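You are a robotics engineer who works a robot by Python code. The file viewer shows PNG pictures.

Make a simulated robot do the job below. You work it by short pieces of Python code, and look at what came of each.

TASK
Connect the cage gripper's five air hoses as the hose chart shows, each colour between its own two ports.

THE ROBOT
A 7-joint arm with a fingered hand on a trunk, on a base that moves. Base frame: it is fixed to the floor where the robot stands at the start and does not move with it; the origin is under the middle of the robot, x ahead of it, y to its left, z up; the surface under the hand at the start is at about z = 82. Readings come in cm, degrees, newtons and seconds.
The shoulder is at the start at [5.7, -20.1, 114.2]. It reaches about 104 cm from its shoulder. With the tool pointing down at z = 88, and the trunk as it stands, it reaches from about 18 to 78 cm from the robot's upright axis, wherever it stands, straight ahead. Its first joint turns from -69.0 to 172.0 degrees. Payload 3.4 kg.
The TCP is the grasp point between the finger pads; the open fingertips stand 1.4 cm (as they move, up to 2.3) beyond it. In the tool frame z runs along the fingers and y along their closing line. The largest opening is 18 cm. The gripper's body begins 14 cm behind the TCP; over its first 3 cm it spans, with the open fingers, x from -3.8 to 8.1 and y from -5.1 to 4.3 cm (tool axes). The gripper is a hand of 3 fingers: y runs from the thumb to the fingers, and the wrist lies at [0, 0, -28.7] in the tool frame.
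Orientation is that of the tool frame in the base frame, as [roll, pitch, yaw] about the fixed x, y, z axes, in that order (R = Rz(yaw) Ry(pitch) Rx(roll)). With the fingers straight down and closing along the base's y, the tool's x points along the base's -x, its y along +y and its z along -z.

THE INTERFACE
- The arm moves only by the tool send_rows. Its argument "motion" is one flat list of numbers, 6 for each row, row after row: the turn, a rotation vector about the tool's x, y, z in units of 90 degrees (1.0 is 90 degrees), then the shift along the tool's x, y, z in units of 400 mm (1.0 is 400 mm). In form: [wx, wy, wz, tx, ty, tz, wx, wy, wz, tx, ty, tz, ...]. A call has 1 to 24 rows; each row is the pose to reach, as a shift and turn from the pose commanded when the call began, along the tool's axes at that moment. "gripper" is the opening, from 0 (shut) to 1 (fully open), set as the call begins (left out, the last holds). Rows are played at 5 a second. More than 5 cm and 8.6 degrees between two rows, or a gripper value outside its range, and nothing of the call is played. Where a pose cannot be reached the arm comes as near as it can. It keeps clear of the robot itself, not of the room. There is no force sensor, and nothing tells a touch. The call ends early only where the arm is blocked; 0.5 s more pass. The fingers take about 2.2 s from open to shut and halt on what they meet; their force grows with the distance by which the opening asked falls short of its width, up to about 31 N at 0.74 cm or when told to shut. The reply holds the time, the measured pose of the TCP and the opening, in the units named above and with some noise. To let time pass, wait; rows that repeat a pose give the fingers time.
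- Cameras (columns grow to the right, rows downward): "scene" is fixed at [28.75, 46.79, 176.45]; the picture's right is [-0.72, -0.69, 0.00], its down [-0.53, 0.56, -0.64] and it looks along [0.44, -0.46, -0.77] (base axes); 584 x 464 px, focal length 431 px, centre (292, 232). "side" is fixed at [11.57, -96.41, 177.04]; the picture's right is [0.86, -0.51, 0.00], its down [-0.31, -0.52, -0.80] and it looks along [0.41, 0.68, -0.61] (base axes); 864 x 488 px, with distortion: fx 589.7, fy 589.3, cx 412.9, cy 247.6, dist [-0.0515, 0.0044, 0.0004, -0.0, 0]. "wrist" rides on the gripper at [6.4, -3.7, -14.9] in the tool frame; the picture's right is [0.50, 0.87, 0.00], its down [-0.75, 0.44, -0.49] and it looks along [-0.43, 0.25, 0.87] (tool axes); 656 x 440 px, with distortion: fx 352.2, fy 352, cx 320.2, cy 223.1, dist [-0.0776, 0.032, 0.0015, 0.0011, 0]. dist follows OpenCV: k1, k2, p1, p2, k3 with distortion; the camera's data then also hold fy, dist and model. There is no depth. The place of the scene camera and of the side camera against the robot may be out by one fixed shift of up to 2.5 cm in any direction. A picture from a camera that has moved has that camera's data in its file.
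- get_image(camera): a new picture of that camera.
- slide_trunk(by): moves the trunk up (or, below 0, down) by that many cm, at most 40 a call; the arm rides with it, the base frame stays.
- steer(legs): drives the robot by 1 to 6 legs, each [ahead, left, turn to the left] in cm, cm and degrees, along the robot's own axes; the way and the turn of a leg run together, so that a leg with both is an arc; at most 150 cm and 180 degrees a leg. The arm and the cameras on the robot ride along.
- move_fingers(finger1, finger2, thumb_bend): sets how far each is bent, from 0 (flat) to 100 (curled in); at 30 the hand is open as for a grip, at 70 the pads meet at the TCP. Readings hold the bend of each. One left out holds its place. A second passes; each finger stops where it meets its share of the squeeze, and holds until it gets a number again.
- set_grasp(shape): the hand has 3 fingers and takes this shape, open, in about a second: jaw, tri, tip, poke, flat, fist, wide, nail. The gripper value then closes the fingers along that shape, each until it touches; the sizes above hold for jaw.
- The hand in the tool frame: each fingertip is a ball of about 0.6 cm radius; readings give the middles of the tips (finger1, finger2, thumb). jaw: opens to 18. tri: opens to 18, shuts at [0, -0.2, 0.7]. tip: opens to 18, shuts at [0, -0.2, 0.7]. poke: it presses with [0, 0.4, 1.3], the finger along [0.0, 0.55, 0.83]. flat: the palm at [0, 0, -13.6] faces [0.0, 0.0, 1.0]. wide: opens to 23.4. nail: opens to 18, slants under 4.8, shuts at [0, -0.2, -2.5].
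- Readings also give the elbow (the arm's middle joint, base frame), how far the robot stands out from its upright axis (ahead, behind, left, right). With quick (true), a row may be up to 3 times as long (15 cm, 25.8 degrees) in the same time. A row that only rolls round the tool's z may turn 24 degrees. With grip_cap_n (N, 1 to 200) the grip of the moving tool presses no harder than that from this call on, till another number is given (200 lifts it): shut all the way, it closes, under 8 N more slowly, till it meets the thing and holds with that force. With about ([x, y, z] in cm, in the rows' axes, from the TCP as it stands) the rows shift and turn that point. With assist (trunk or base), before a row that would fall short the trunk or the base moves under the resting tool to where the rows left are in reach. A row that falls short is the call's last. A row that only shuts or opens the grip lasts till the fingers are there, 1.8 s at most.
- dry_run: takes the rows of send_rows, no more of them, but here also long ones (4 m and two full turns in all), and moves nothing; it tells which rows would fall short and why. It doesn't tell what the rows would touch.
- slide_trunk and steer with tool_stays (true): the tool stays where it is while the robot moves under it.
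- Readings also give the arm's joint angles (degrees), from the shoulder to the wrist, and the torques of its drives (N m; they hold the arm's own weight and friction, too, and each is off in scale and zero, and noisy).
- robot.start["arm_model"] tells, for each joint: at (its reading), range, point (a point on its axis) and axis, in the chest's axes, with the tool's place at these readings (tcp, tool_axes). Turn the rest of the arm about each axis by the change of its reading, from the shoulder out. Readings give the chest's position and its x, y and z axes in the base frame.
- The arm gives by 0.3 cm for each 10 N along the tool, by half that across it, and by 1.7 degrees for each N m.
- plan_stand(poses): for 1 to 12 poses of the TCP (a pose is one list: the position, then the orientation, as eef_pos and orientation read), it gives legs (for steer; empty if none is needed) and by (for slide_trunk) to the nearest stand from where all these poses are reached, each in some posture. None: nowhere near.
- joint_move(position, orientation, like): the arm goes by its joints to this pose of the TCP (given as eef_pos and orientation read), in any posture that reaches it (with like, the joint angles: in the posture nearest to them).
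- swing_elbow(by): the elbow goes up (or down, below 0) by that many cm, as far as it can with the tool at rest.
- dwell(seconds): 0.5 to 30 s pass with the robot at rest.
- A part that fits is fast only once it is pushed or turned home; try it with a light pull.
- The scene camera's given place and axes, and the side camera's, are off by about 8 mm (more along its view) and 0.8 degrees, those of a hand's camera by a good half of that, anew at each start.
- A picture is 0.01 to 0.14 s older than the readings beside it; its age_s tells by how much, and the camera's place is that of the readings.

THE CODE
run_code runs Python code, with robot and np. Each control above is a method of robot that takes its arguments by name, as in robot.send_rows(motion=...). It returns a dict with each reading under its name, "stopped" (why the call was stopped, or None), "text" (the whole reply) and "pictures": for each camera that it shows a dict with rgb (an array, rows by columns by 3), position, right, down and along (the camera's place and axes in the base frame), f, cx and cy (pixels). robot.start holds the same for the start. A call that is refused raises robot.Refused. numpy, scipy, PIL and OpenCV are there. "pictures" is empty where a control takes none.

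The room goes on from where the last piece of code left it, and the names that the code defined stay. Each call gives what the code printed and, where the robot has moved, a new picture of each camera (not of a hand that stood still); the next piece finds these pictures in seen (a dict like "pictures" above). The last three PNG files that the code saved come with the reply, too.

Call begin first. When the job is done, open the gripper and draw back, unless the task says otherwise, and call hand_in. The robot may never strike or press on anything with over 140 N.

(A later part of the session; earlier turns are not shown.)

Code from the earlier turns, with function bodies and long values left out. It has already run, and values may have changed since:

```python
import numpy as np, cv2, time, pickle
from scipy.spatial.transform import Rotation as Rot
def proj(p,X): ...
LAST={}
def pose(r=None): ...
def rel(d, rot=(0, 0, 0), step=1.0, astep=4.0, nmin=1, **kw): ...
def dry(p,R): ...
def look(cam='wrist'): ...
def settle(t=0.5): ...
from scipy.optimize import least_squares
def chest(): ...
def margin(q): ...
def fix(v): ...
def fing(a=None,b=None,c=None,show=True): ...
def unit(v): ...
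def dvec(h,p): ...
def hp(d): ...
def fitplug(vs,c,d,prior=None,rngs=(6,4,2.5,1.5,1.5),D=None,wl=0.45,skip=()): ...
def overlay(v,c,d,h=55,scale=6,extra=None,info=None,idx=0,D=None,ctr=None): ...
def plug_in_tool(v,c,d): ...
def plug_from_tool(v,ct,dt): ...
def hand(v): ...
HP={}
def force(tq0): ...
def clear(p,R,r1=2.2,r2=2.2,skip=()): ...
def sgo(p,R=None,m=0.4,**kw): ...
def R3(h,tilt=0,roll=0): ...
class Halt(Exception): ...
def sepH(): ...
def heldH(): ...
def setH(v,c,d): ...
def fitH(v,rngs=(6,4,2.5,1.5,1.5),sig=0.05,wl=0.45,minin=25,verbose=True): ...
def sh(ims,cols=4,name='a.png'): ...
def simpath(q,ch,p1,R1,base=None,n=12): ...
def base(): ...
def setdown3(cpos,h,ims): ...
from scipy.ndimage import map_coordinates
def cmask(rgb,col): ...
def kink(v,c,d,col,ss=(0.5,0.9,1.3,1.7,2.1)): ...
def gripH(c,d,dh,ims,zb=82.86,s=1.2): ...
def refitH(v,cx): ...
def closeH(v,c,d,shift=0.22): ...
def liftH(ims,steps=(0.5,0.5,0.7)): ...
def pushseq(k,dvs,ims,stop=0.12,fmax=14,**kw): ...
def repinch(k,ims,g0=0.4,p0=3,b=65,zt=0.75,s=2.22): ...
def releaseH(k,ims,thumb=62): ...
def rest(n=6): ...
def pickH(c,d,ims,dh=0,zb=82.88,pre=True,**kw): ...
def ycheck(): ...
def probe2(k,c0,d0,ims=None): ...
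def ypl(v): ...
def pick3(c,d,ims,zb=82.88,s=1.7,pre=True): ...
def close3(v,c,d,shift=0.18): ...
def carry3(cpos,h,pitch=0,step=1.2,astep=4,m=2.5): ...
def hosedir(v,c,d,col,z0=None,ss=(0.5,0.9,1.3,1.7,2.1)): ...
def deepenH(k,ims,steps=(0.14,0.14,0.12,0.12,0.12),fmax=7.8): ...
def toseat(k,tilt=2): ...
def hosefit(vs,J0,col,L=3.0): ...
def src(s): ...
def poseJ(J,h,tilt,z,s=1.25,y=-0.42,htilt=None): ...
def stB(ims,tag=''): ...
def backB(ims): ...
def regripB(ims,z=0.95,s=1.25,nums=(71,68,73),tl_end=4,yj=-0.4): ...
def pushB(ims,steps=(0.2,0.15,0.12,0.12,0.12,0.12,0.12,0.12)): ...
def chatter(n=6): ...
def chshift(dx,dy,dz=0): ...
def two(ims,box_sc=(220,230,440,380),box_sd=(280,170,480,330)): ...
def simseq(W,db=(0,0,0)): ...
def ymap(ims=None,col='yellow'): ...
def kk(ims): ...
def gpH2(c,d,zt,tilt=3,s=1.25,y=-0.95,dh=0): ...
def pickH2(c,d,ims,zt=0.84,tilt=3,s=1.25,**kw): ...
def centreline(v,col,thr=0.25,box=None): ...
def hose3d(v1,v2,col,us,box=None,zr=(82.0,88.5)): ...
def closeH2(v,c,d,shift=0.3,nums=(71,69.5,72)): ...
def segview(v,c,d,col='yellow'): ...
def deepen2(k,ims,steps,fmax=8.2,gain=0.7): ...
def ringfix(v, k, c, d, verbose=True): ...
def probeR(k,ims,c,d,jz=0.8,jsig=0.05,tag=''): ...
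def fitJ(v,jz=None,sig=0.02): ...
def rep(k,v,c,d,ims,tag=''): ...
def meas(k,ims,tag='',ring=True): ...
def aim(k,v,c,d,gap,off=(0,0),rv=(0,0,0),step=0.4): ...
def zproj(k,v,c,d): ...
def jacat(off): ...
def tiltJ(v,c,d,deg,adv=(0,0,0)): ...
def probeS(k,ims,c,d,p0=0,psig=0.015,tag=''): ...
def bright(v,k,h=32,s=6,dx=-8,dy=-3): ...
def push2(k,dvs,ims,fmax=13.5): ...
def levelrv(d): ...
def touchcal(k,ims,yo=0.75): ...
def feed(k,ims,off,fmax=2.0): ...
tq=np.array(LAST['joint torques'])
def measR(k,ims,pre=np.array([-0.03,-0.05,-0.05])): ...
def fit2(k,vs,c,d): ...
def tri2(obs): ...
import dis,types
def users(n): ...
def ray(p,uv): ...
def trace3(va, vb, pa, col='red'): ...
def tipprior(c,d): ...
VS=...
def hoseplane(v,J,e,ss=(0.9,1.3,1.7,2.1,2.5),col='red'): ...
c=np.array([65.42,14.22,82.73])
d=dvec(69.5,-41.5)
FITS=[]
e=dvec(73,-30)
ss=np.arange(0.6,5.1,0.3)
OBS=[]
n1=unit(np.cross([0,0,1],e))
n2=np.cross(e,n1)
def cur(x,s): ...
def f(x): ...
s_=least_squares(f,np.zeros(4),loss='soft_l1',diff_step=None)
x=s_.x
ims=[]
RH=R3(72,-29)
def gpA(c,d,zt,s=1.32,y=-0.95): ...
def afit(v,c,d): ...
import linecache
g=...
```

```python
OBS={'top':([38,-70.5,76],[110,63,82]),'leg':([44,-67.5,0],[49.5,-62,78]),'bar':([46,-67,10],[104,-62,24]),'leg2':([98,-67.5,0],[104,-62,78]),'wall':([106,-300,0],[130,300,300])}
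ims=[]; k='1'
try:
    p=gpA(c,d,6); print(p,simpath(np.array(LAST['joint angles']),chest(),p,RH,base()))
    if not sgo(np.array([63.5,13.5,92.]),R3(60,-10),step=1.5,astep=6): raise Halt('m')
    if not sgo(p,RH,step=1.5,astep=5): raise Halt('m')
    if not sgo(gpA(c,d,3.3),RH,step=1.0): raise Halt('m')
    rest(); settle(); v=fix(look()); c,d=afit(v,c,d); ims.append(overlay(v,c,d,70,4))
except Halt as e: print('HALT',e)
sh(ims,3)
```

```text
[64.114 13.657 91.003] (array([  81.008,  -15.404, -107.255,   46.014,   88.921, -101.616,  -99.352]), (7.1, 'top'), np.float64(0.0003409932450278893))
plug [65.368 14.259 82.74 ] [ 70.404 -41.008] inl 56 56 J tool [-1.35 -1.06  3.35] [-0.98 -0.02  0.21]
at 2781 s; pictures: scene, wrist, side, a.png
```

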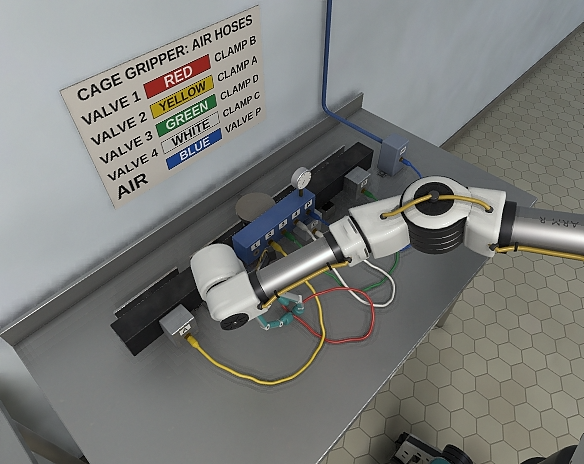

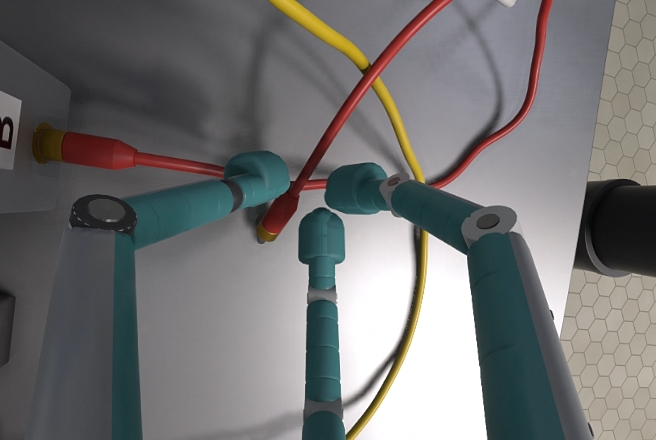

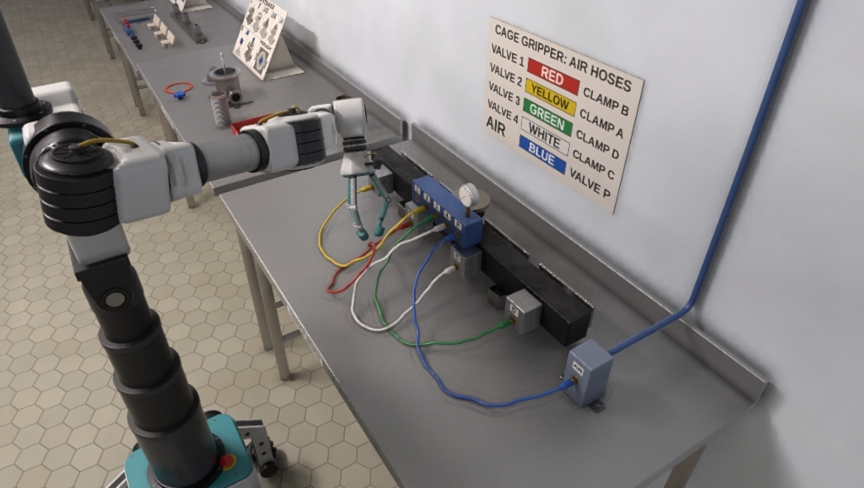

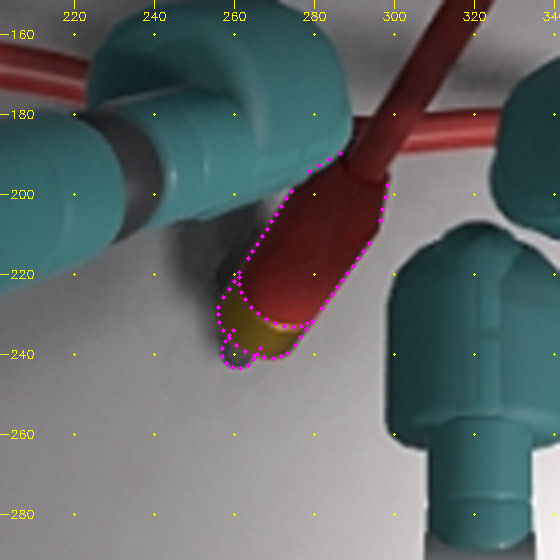

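```python
ims=[]
try:
    for z in (1.7,0.85,0.72):
        t,Rh=hand(v); rel(gpA(c,d,z)-t,Rot.from_matrix(RH@Rh.T).as_rotvec(degrees=True) if z>1.5 else (0,0,0),step=0.5); rest(); settle()
        if z>1.5: tq=np.array(LAST['joint torques'])
        v=fix(look()); c,d=afit(v,c,d); print(force(tq)[:3],np.ravel(LAST['fingertips'])); ims.append(overlay(v,c,d,70,4))
except Halt as e: print('HALT',e)
sh(ims,3); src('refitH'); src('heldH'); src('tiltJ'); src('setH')
```

```text
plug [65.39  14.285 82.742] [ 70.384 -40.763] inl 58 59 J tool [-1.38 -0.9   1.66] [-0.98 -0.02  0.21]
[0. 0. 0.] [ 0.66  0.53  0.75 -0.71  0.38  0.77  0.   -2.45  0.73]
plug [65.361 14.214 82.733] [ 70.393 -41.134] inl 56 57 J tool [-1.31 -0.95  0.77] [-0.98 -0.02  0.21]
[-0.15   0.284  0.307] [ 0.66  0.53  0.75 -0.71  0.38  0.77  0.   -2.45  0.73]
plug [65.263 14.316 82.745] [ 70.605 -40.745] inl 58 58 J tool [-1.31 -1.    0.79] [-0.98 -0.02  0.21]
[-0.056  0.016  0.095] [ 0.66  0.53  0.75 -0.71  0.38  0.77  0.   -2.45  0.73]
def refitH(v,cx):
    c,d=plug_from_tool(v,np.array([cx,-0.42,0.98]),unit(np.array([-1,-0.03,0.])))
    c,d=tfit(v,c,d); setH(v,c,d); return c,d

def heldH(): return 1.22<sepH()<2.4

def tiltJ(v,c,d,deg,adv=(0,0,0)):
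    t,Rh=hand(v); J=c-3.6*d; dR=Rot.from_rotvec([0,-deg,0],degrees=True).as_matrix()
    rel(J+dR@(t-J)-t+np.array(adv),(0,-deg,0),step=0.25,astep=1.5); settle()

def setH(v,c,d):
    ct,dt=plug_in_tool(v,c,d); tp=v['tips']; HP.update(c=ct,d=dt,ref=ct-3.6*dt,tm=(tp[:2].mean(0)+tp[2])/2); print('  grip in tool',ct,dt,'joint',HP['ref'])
at 2788 s; pictures: scene, wrist, side, a.png
```

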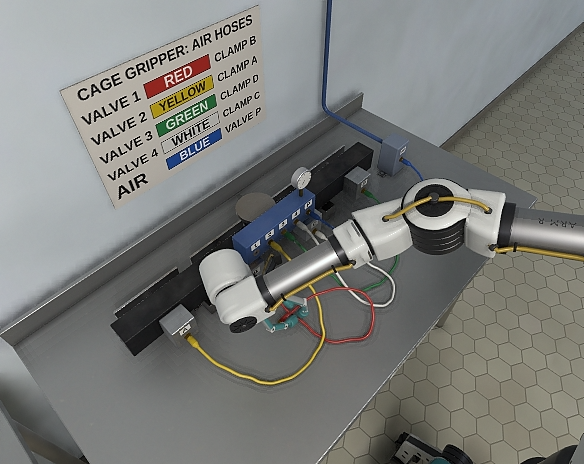

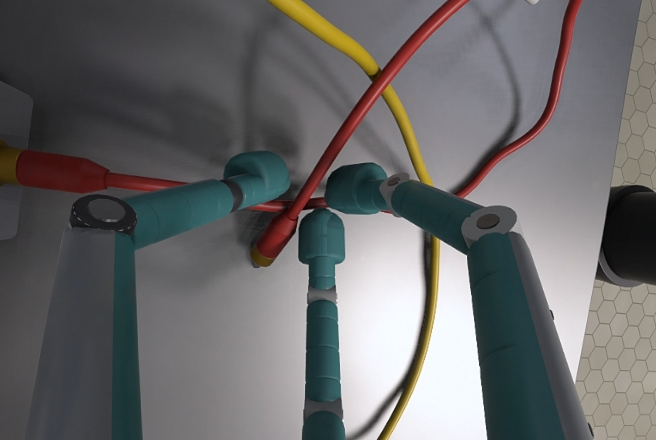

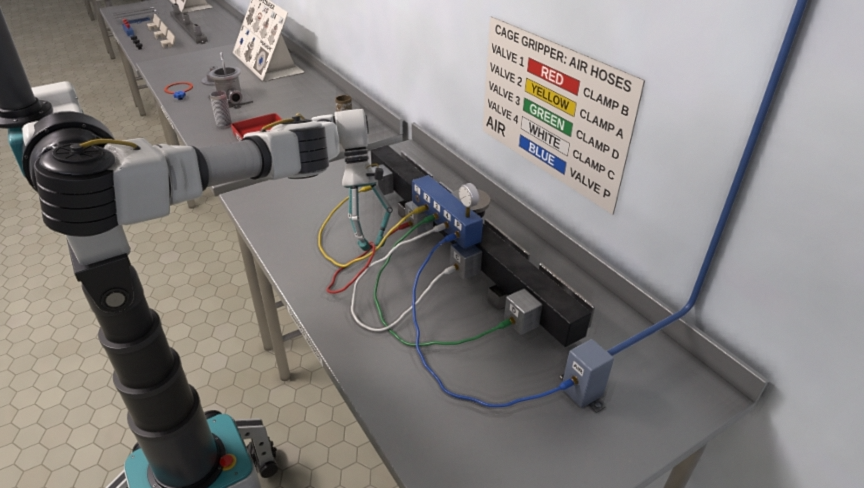

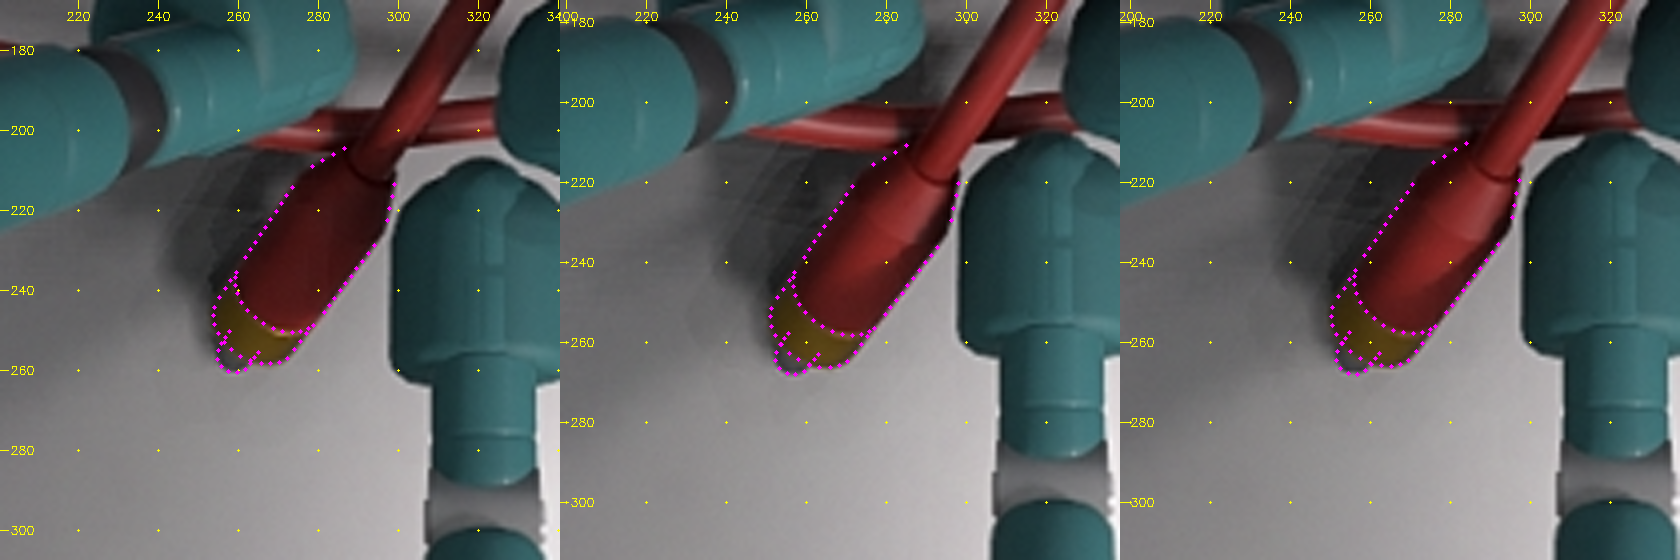

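```python
ims=[]
try:
    t,R=hand(v); rel(R@np.array([0,-0.35,0.07]),step=0.2); rest(); settle()
    v=fix(look()); c,d=afit(v,c,d); jz=(lambda a,b:(a-3.6*b)[2])(*plug_in_tool(v,c,d))
    fing(71,69.5,72); settle(); print(LAST['fingertips'],'sep %.2f'%sepH())
    if not heldH(): raise Halt('no grip')
    v=fix(look()); dt=unit(np.array([-0.98,0.0,0.21])); c,d=plug_from_tool(v,np.array([-1.31,-0.35,jz])+3.6*dt,dt); setH(v,c,d)
    c,d=fitH(v); ims.append(overlay(v,c,d,50,4))
    for dz in (0.5,0.7):
        rel([0,0,dz],step=0.3); settle(); v=fix(look()); c,d=fitH(v); ims.append(overlay(v,c,d,50,4))
    chatter(3)
except Halt as e: print('HALT',e)
sh(ims,3)
```

```text
plug [65.328 14.145 82.735] [ 70.816 -40.825] inl 53 54 J tool [-1.32 -0.65  0.72] [-0.98 -0.02  0.21]
(71, 69.5, 72) [[0.44, 0.57, 0.64], [-0.8, 0.7, 0.77], [-0.03, -0.95, 0.77]] [70.0, 68.0, 69.0] None
[[0.44, 0.57, 0.64], [-0.8, 0.7, 0.77], [-0.03, -0.95, 0.77]] sep 1.58
  grip in tool [-4.83 -0.35  1.47] [-0.978 -0.     0.21 ] joint [-1.31  -0.35   0.716]
t 2790.8 in hand c [-4.99 -0.29  1.38] jt [-1.45 -0.2   0.74] yaw/tilt -1.4 10.3 | world [64.98 14.42 82.73] hp [ 70.3 -39.2] inl 54 54 sep 1.58
t 2792.5 in hand c [-4.95 -0.2   1.5 ] jt [-1.43 -0.22  0.72] yaw/tilt 0.4 12.5 | world [64.9  14.48 83.12] hp [ 72.6 -41.4] inl 53 54 sep 1.54
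t 2794.5 in hand c [-4.91 -0.24  1.42] jt [-1.38 -0.21  0.69] yaw/tilt -0.5 11.7 | world [64.84 14.44 83.93] hp [ 71.4 -40.6] inl 53 53 sep 1.54
   chatter sd [0. 0. 0. 0. 0. 0. 0. 0. 0.]
at 2796 s; pictures: scene, wrist, side, a.png
```

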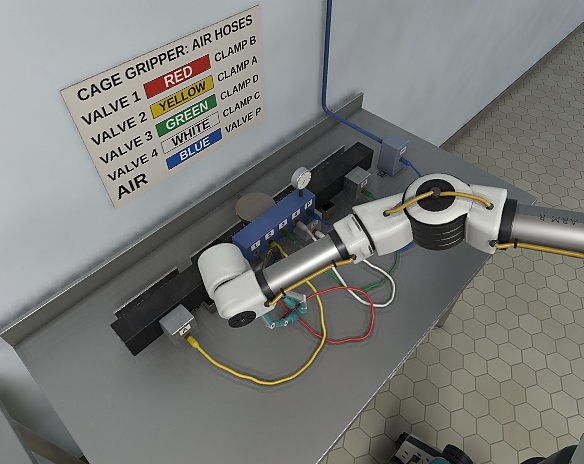

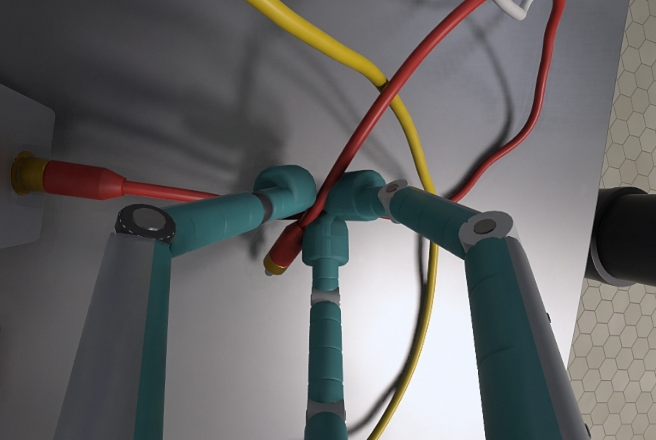

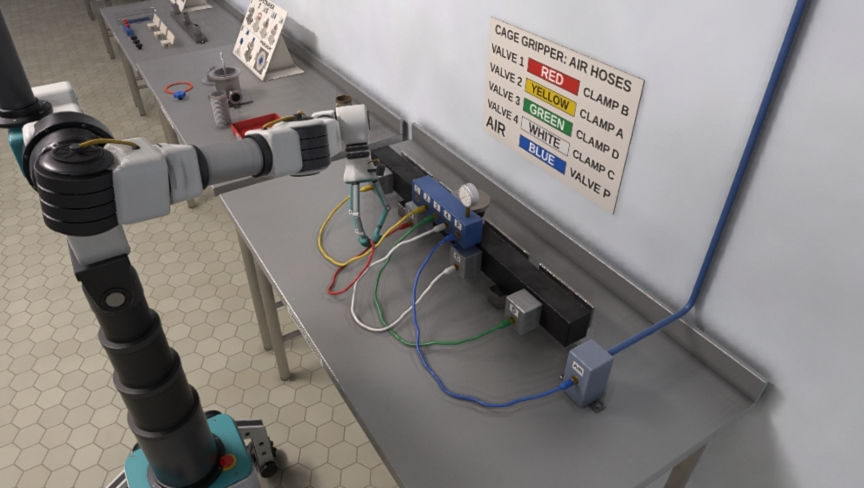

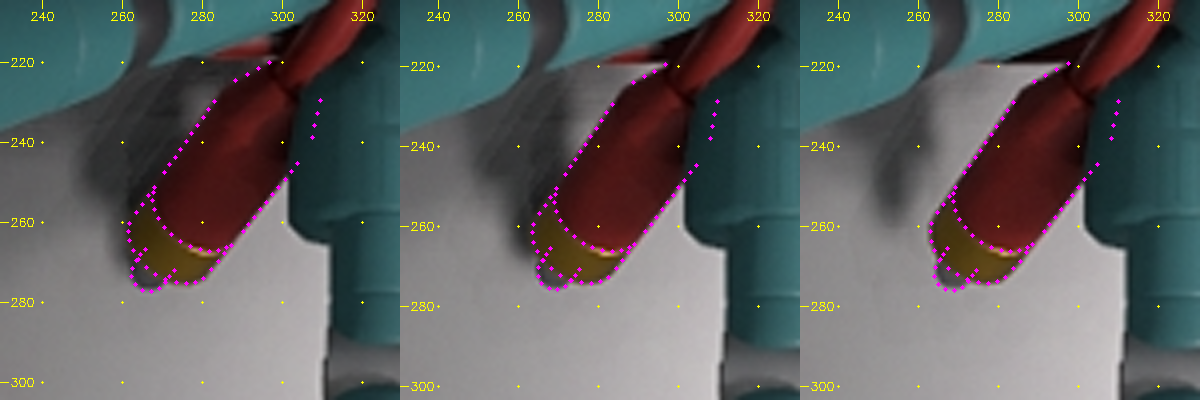

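```python
ims=[]
hv=dvec(72,0)
try:
    rel(hv*3.0,step=0.6); rest(); tq=np.array(LAST['joint torques'])
    v=fix(look()); c,d=fitH(v); ims.append(overlay(v,c,d,50,4))
    dz=(c+0.74*d)[2]-82.25; print('dz',dz)
    rel([0,0,-dz],step=0.3); rest(); v=fix(look()); c,d=fitH(v); ims.append(overlay(v,c,d,50,4)); print(force(tq)[:3])
    for i in range(2):
        rel(np.array([0,0,-0.33])-hv*0.22,step=0.2); rest(); v=fix(look()); c,d=fitH(v); ims.append(overlay(v,c,d,50,4)); print(force(tq)[:3],(c+0.74*d)[2],np.ravel(LAST['fingertips']))
except Halt as e: print('HALT',e)
sh(ims,4)
```

```text
t 2799.1 in hand c [-4.91 -0.22  1.41] jt [-1.38 -0.2   0.69] yaw/tilt -0.3 11.7 | world [65.89 17.32 83.95] hp [ 71.6 -40.8] inl 51 52 sep 1.54
dz 1.2128219477629187
t 2801.4 in hand c [-4.99 -0.16  1.3 ] jt [-1.43 -0.2   0.72] yaw/tilt 0.6 9.3 | world [65.84 17.49 82.86] hp [ 72.8 -38.4] inl 52 53 sep 1.54
[-0.329  0.366  0.505]
t 2802.9 in hand c [-5.03 -0.15  0.95] jt [-1.44 -0.19  0.72] yaw/tilt 0.6 3.7 | world [65.89 17.47 82.65] hp [ 72.6 -32.7] inl 52 52 sep 1.54
[-0.336  0.563  0.337] 82.2541906125891 [ 0.44  0.57  0.64 -0.8   0.7   0.77  0.09 -0.9   0.75]
t 2804.4 in hand c [-5.04 -0.18  0.62] jt [-1.44 -0.18  0.71] yaw/tilt -0.0 -1.4 | world [65.96 17.55 82.65] hp [ 72.  -27.7] inl 53 53 sep 1.54
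[-0.181  0.928  0.257] 82.30705954154051 [ 0.44  0.57  0.64 -0.8   0.7   0.77  0.09 -0.9   0.75]
at 2804 s; pictures: scene, wrist, side, a.png
```

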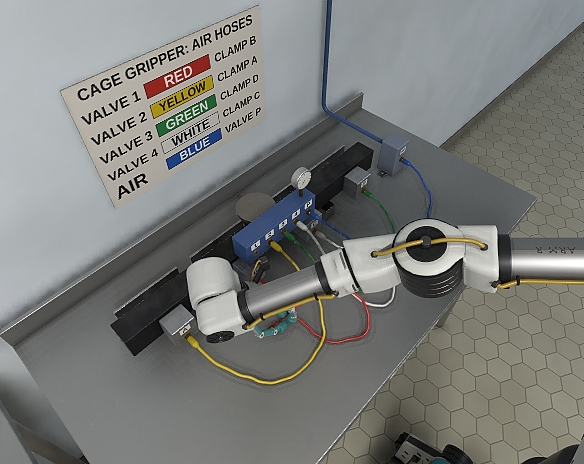

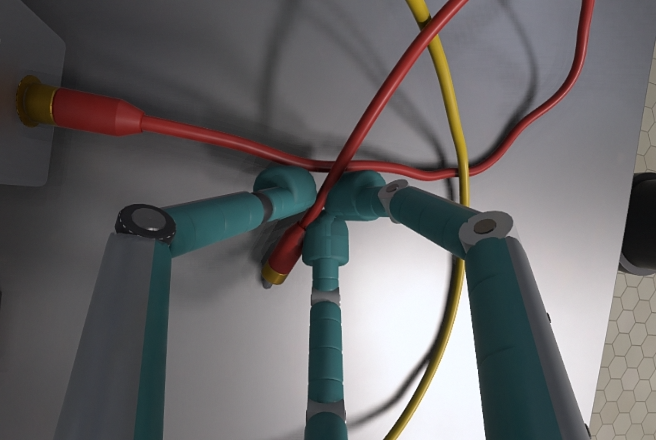

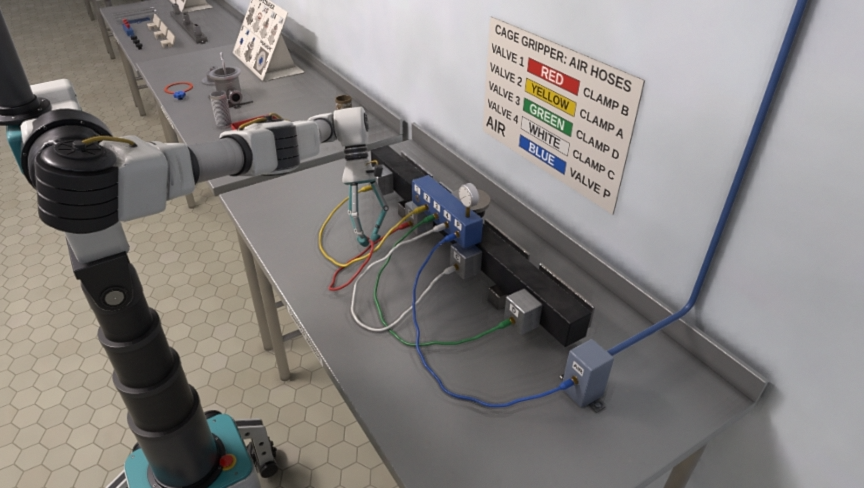

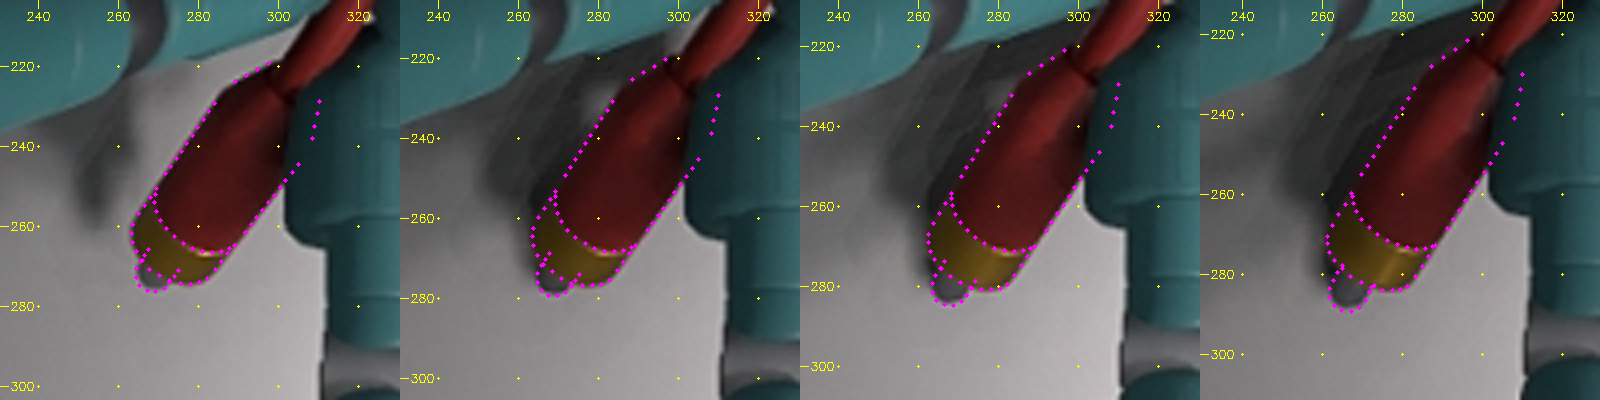

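```python
ims=[]
try:
    rel([0,0,1.5],step=0.4); rest(); v=fix(look()); c,d=fitH(v); ims.append(overlay(v,c,d,50,4)); print(np.ravel(LAST['fingertips']))
except Halt as e: print('HALT',e)
sh(ims,4)
```

```text
t 2806.3 in hand c [-5.62 -0.21  1.52] jt [-2.11 -0.23  0.72] yaw/tilt 0.3 12.9 | world [65.86 17.41 83.12] hp [ 72.3 -42. ] inl 36 40 sep 1.54
HALT poor fit
at 2806 s; pictures: scene, wrist, side
```

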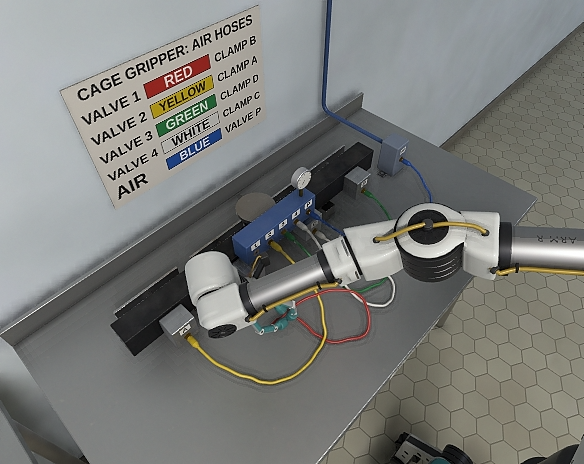

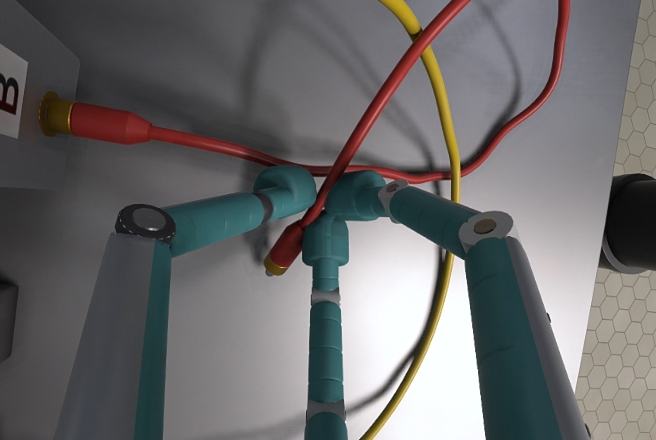

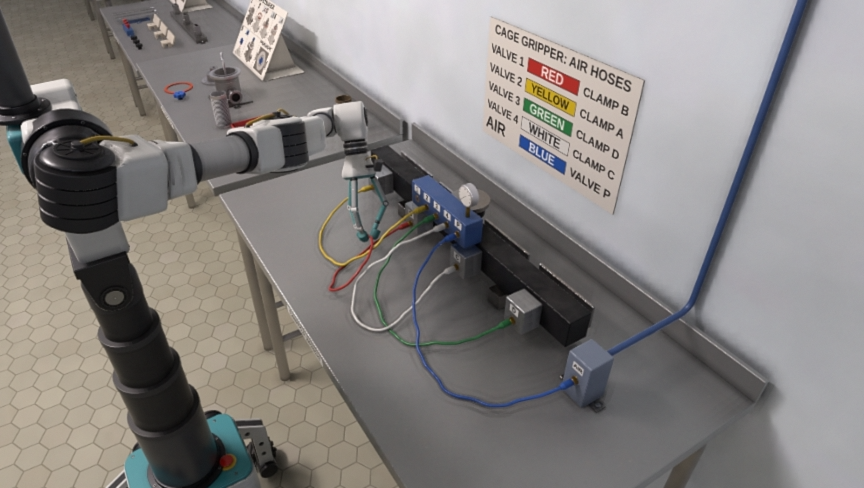

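```python
ims=[]
HP.update(c=np.array([-4.93,-0.2,1.35]),d=unit(np.array([-3.53,0,0.64])))
try:
    v=fix(look()); c,d=fitH(v); ims.append(overlay(v,c,d,50,5))
    settle(2.0); v=fix(look()); c,d=fitH(v); ims.append(overlay(v,c,d,50,5))
except Halt as e: print('HALT',e)
sh(ims,4)
```

```text
t 2806.3 in hand c [-4.92 -0.2   1.42] jt [-1.39 -0.2   0.69] yaw/tilt -0.1 11.6 | world [65.67 16.88 83.55] hp [ 71.9 -40.7] inl 52 52 sep 1.54
t 2808.4 in hand c [-4.92 -0.2   1.42] jt [-1.4  -0.2   0.69] yaw/tilt -0.0 11.7 | world [65.67 16.89 83.54] hp [ 71.9 -40.8] inl 52 52 sep 1.54
at 2808 s; pictures: scene, wrist, side, a.png
```

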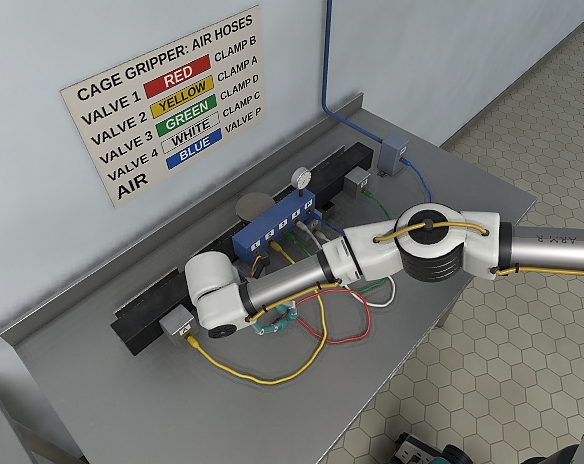

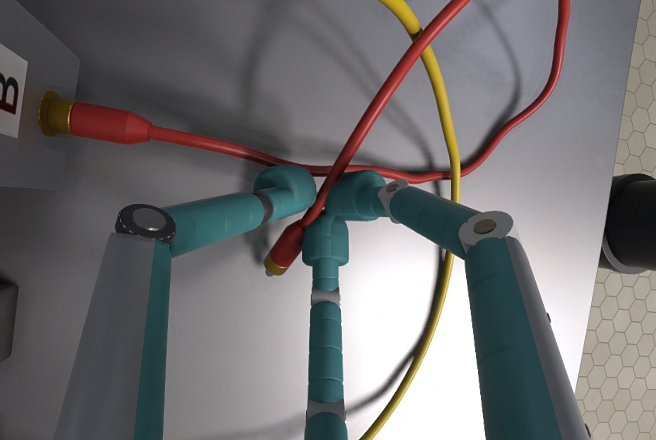

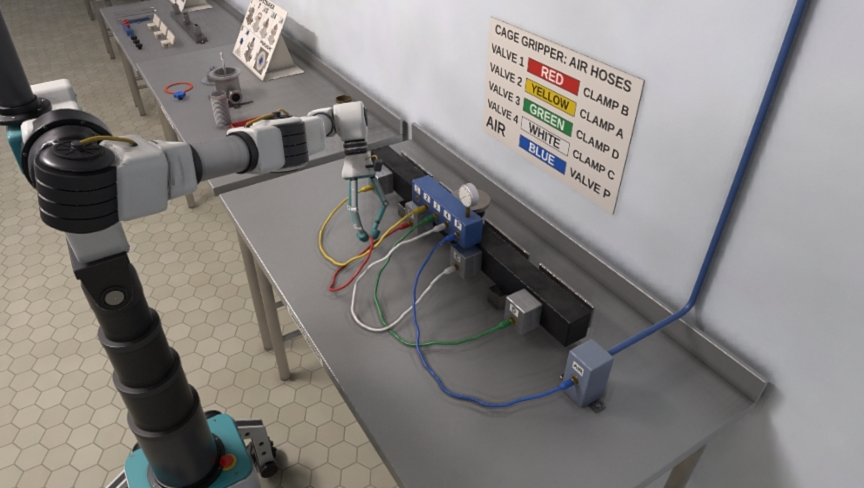

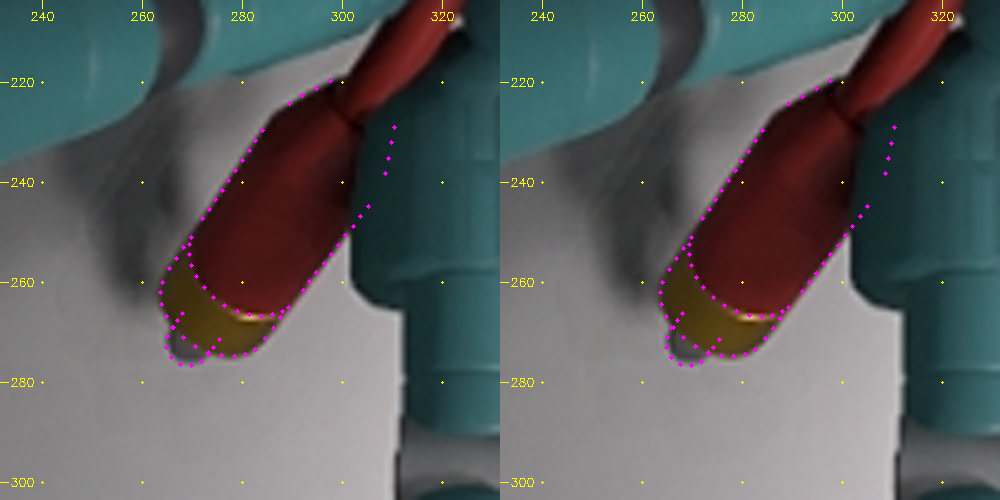

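```python
ims=[]
try:
    tq=np.array(LAST['joint torques'])
    rel([0,0,-0.9],step=0.3); rest(); v=fix(look()); c,d=fitH(v); print(force(tq)[:3])
    for i,(dz,db) in enumerate([(0.45,0.3),(0.4,0.2),(0.4,0.15),(0.3,0.1)]):
        rel(np.array([0,0,-dz])-hv*db,step=0.2); rest()
        # predict the bend
        J_=HP['c']-3.6*HP['d']; tl=np.degrees(np.arcsin(HP['d'][2]))-dz*16; dt=np.array([-np.cos(np.radians(tl)),HP['d'][1],np.sin(np.radians(tl))]); HP.update(c=J_+3.6*unit(dt),d=unit(dt))
        v=fix(look()); c,d=fitH(v); ims.append(overlay(v,c,d,50,4)); F=force(tq)[:3]; print(F,np.ravel(LAST['fingertips']))
        if np.abs(F).max()>2 or np.degrees(np.arcsin(HP['d'][2]))<-12: break
except Halt as e: print('HALT',e)
sh(ims,4)
```

```text
t 2810.0 in hand c [-5.01 -0.12  1.19] jt [-1.44 -0.18  0.72] yaw/tilt 1.0 7.6 | world [65.75 17.11 82.81] hp [ 73.3 -36.7] inl 52 53 sep 1.54
[ 0.276  0.03  -0.059]
t 2811.5 in hand c [-5.04 -0.21  0.78] jt [-1.44 -0.18  0.71] yaw/tilt -0.5 1.1 | world [65.77 17.01 82.73] hp [ 71.4 -30.2] inl 53 53 sep 1.54
[-0.146 -0.068 -0.309] [ 0.44  0.57  0.64 -0.8   0.7   0.77  0.09 -0.9   0.75]
t 2813.0 in hand c [-5.07 -0.18  0.31] jt [-1.49 -0.17  0.71] yaw/tilt -0.2 -6.3 | world [65.7  17.05 82.6 ] hp [ 71.9 -22.8] inl 53 53 sep 1.54
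[-0.062 -0.266 -0.563] [ 0.44  0.57  0.64 -0.8   0.7   0.77  0.09 -0.9   0.75]
t 2814.3 in hand c [-4.88 -0.19 -0.22] jt [-1.4  -0.17  0.71] yaw/tilt -0.4 -15.0 | world [65.72 17.03 82.83] hp [ 71.7 -14.1] inl 53 53 sep 1.54
[-0.443  0.466  0.362] [ 0.44  0.57  0.64 -0.8   0.7   0.77  0.09 -0.9   0.75]
at 2814 s; pictures: scene, wrist, side, a.png
```

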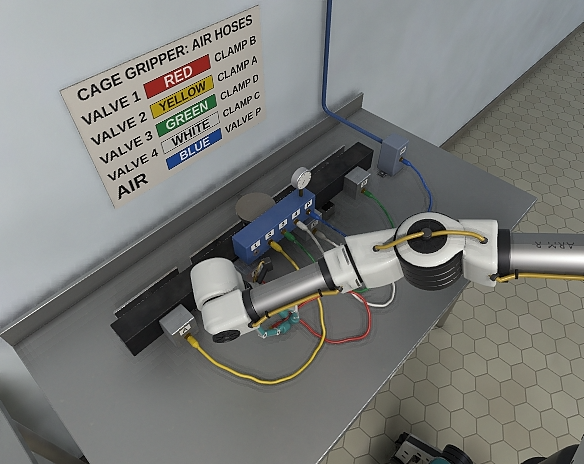

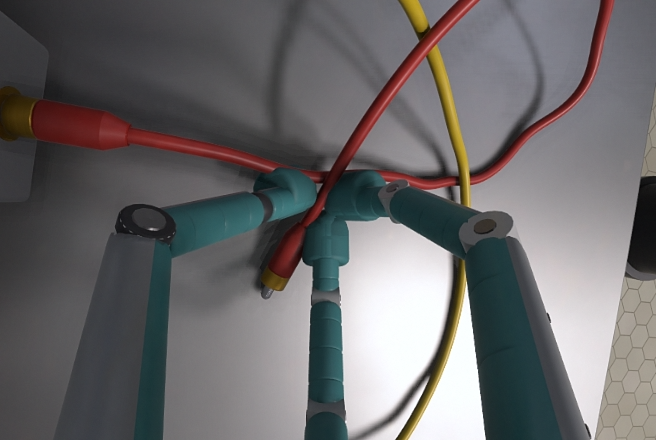

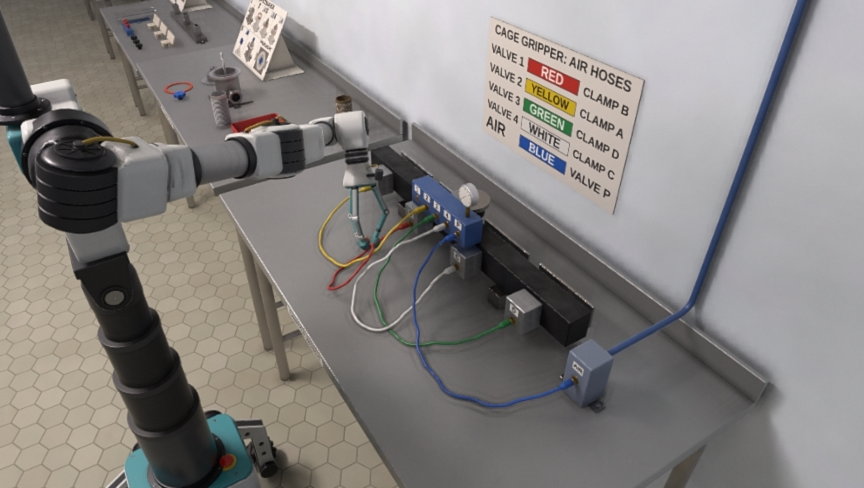

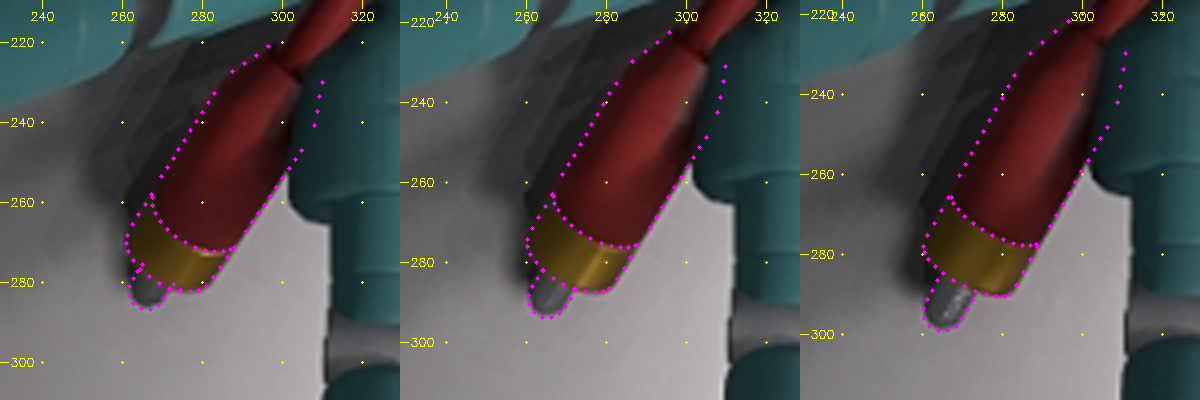

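```python
ims=[]
def fitAny(v,tls=(12,6,0,-6)):
    best=None; ref=HP['ref']
    def prior(c,d):
        a,b=plug_in_tool(v,c,d); g=a-3.6*b
        return np.array([(g[1]-ref[1])/0.3,(g[2]-ref[2])/0.05])
    J_=HP['c']-3.6*HP['d']
    for tl in tls:
        dt=unit(np.array([-np.cos(np.radians(tl)),HP['d'][1],np.sin(np.radians(tl))])); c,d=plug_from_tool(v,J_+3.6*dt,dt)
        c,d,info=fitplug([v],c,d,prior,rngs=(4,2.5,1.5,1.5),skip=('nip',),wl=0.45)
        if best is None or info['inl']>best[0]: best=(info['inl'],c,d)
    ct,dt=plug_in_tool(v,best[1],best[2]); HP.update(c=ct,d=dt); return fitH(v)
try:
    rel([0,0,2.8],step=0.4); rest(); v=fix(look()); c,d=fitAny(v); ims.append(overlay(v,c,d,50,5)); print(np.ravel(LAST['fingertips']))
except Halt as e: print('HALT',e)
sh(ims,4)
```

```text
t 2817.0 in hand c [-5.25  0.29  1.75] jt [-1.84 -0.19  0.71] yaw/tilt 8.0 16.7 | world [64.99 16.54 83.73] hp [ 82.8 -45.4] inl 5 5 sep 1.54
HALT poor fit
at 2817 s; pictures: scene, wrist, side
```

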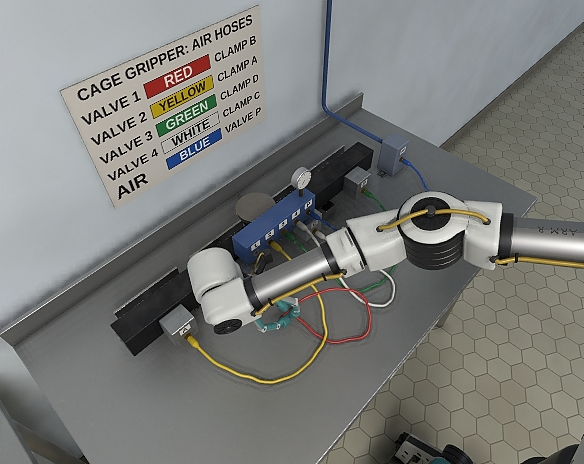

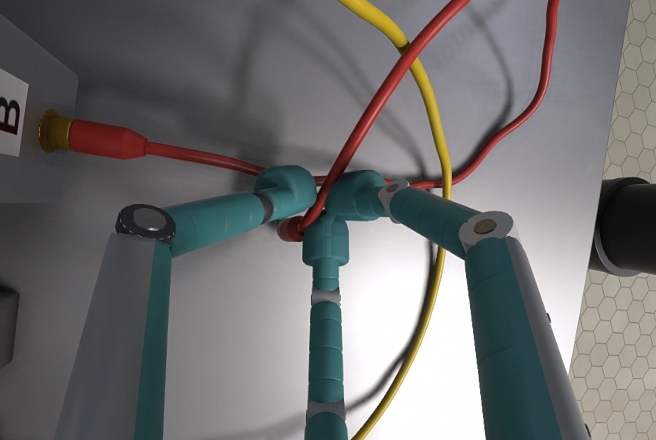

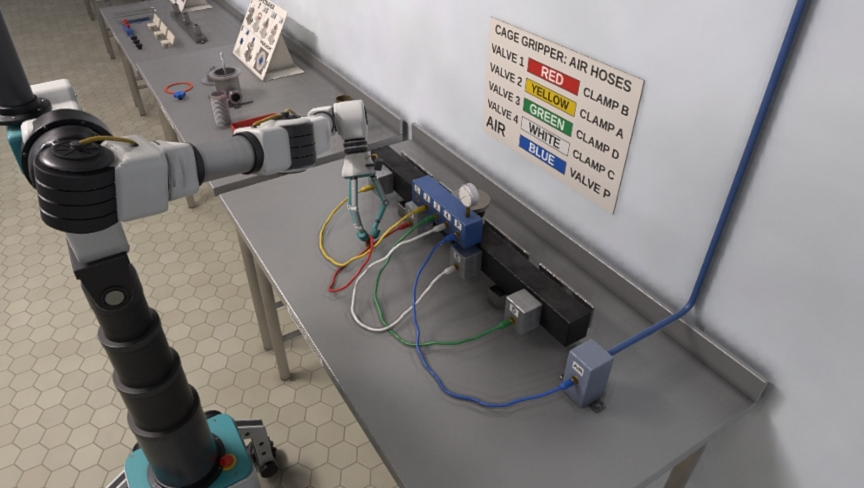

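```python
ims=[]
v=fix(look())
s=robot.get_image(camera='scene')['pictures']['scene']; sd=robot.get_image(camera='side')['pictures']['side']
def gam(a): return np.clip((a/255.)**0.6*255*1.1,0,255).astype(np.uint8)
ims=[cv2.resize(np.ascontiguousarray(gam(v['rgb'][150:290,240:380])),(560,560),interpolation=cv2.INTER_CUBIC),cv2.resize(np.ascontiguousarray(gam(s['rgb'][295:355,250:310])),(560,560),interpolation=cv2.INTER_CUBIC),cv2.resize(np.ascontiguousarray(gam(sd['rgb'][210:270,340:400])),(560,560),interpolation=cv2.INTER_CUBIC)]
sh(ims,3)
J_=np.array([-1.4,-0.2,0.7])
for tl in (20,30,40,50,60):
    dt=np.array([-np.cos(np.radians(tl)),0,np.sin(np.radians(tl))]); c_,d_=plug_from_tool(v,J_+3.6*dt,dt); print(tl,proj(v,c_),proj(v,c_-3.6*d_),c_+0.74*d_)
```

```text
20 [276.573 257.856] [304.028 224.156] [65.459 16.374 83.241]
30 [279.564 249.009] [304.028 224.156] [65.273 15.791 82.797]
40 [283.095 239.8  ] [304.028 224.156] [65.066 15.143 82.466]
50 [287.084 230.4  ] [304.028 224.156] [64.845 14.45  82.258]
60 [291.454 220.968] [304.028 224.156] [64.615 13.734 82.179]
at 2817 s; pictures: a.png
```

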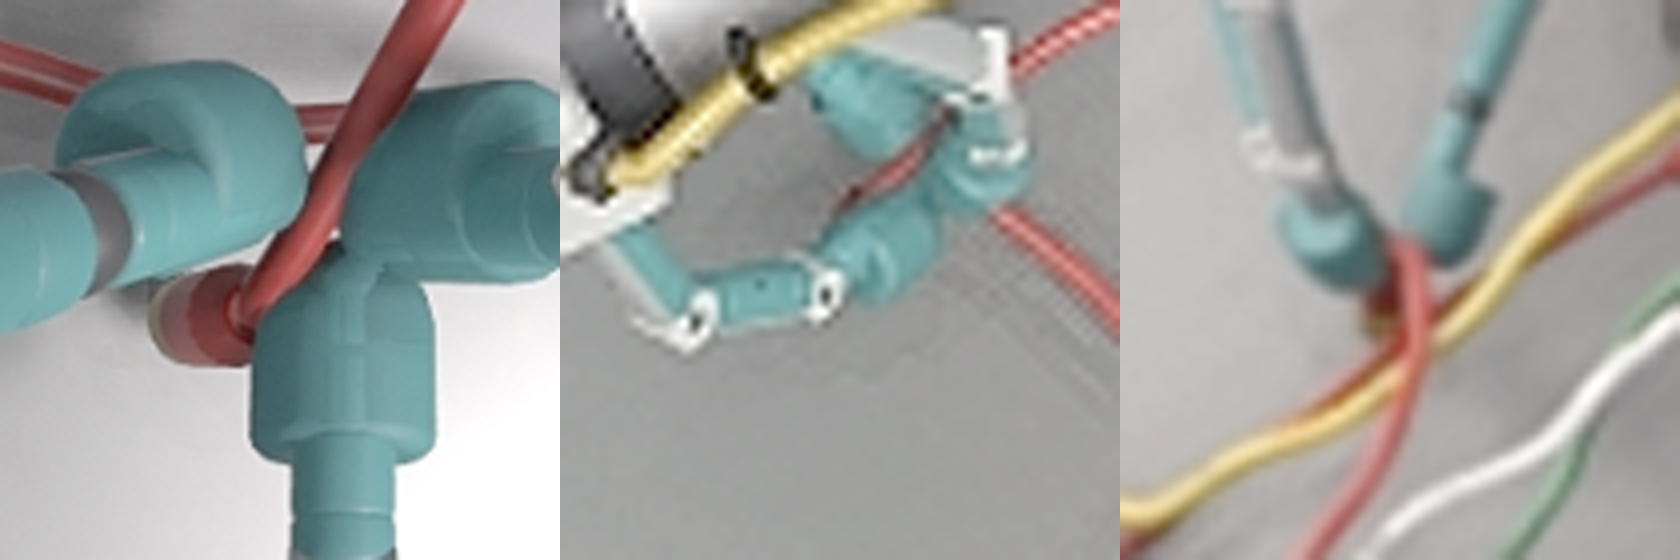

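```python
ims=[]
def setTilt(tl,J_=None,yaw=0):
    J_=HP['ref'] if J_ is None else np.array(J_); dt=unit(np.array([-np.cos(np.radians(tl)),np.sin(np.radians(yaw)),np.sin(np.radians(tl))])); HP.update(c=J_+3.6*dt,d=dt)
def wcrop(v): return cv2.resize(np.ascontiguousarray(gam(v['rgb'][170:310,230:370])),(420,420),interpolation=cv2.INTER_CUBIC)
HP['ref']=np.array([-1.42,-0.19,0.71])
try:
    tq=np.array(LAST['joint torques'])
    rel([0,0,0.5],step=0.3); rel(hv*3.6,step=0.5); rest(); settle(1.0); v=fix(look()); ims.append(wcrop(v))
    t,R=hand(v); J=t+R@HP['ref']; print('J',J,force(tq)[:3],np.ravel(LAST['fingertips']))
    rel([0,0,86.5-J[2]],step=0.25); rest(); v=fix(look()); ims.append(wcrop(v)); print(force(tq)[:3])
except Halt as e: print('HALT',e)
sh(ims,4)
```

```text
J [65.116 15.436 87.099] [0.031 0.07  0.05 ] [ 0.44  0.57  0.64 -0.8   0.7   0.77  0.09 -0.9   0.75]
[ 0.017 -0.203 -1.473]
at 2826 s; pictures: scene, wrist, side, a.png
```

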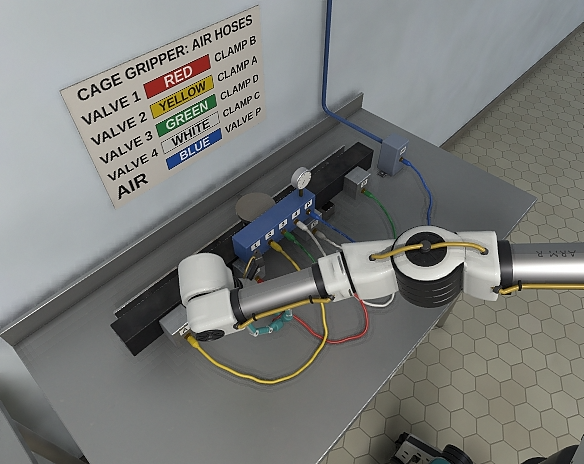

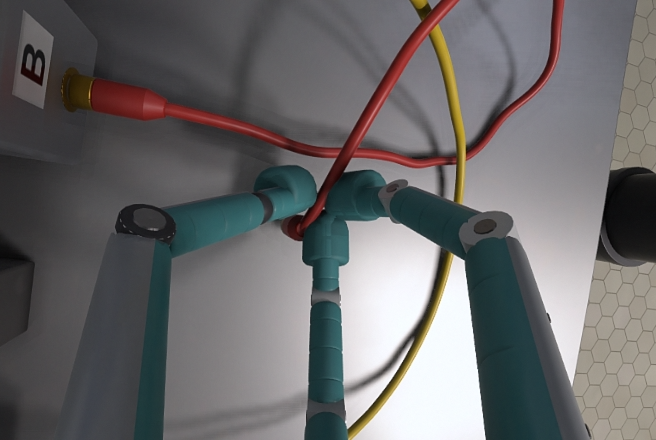

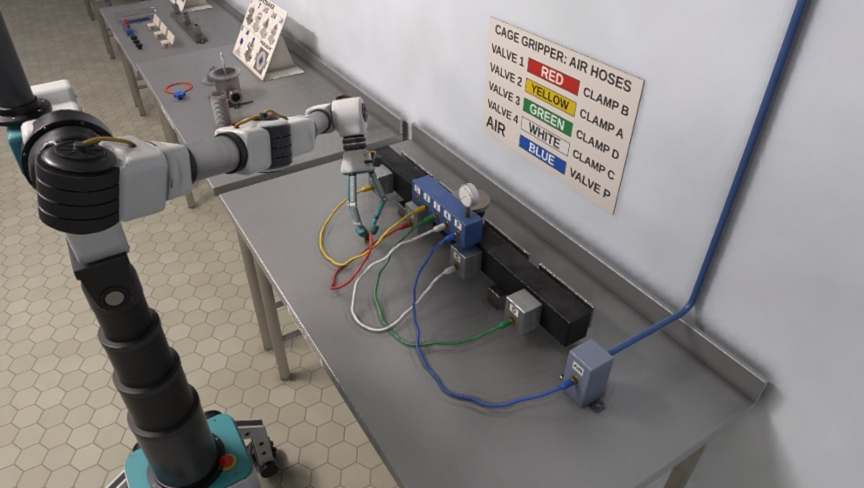

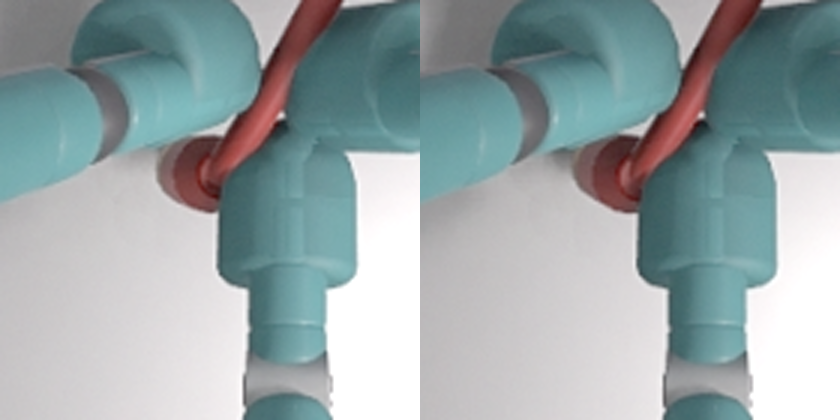

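```python
print(LAST['joint angles'],pose()[0],LAST.get('stopped'),margin(np.array(LAST['joint angles'])))
print(dry(pose()[0]+np.array([0,0,0.5]),pose()[1]))
print(LAST['text'][:1200])
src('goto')
```

```text
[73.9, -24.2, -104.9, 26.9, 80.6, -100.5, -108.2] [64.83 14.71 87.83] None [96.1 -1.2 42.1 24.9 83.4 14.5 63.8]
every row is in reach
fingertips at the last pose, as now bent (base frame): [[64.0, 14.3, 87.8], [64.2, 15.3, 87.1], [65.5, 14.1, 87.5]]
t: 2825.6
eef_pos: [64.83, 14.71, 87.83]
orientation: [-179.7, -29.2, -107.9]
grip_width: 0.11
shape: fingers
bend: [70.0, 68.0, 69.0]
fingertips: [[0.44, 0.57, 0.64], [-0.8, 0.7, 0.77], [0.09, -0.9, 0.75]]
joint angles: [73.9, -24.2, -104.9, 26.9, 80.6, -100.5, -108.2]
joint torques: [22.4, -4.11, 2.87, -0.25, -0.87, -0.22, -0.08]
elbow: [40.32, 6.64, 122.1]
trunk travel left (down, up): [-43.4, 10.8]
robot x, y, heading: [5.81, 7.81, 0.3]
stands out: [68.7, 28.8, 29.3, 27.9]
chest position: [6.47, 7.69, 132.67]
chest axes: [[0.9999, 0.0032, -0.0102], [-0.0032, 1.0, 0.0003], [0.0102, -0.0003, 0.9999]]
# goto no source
at 2826 s; pictures: scene, wrist, side
```

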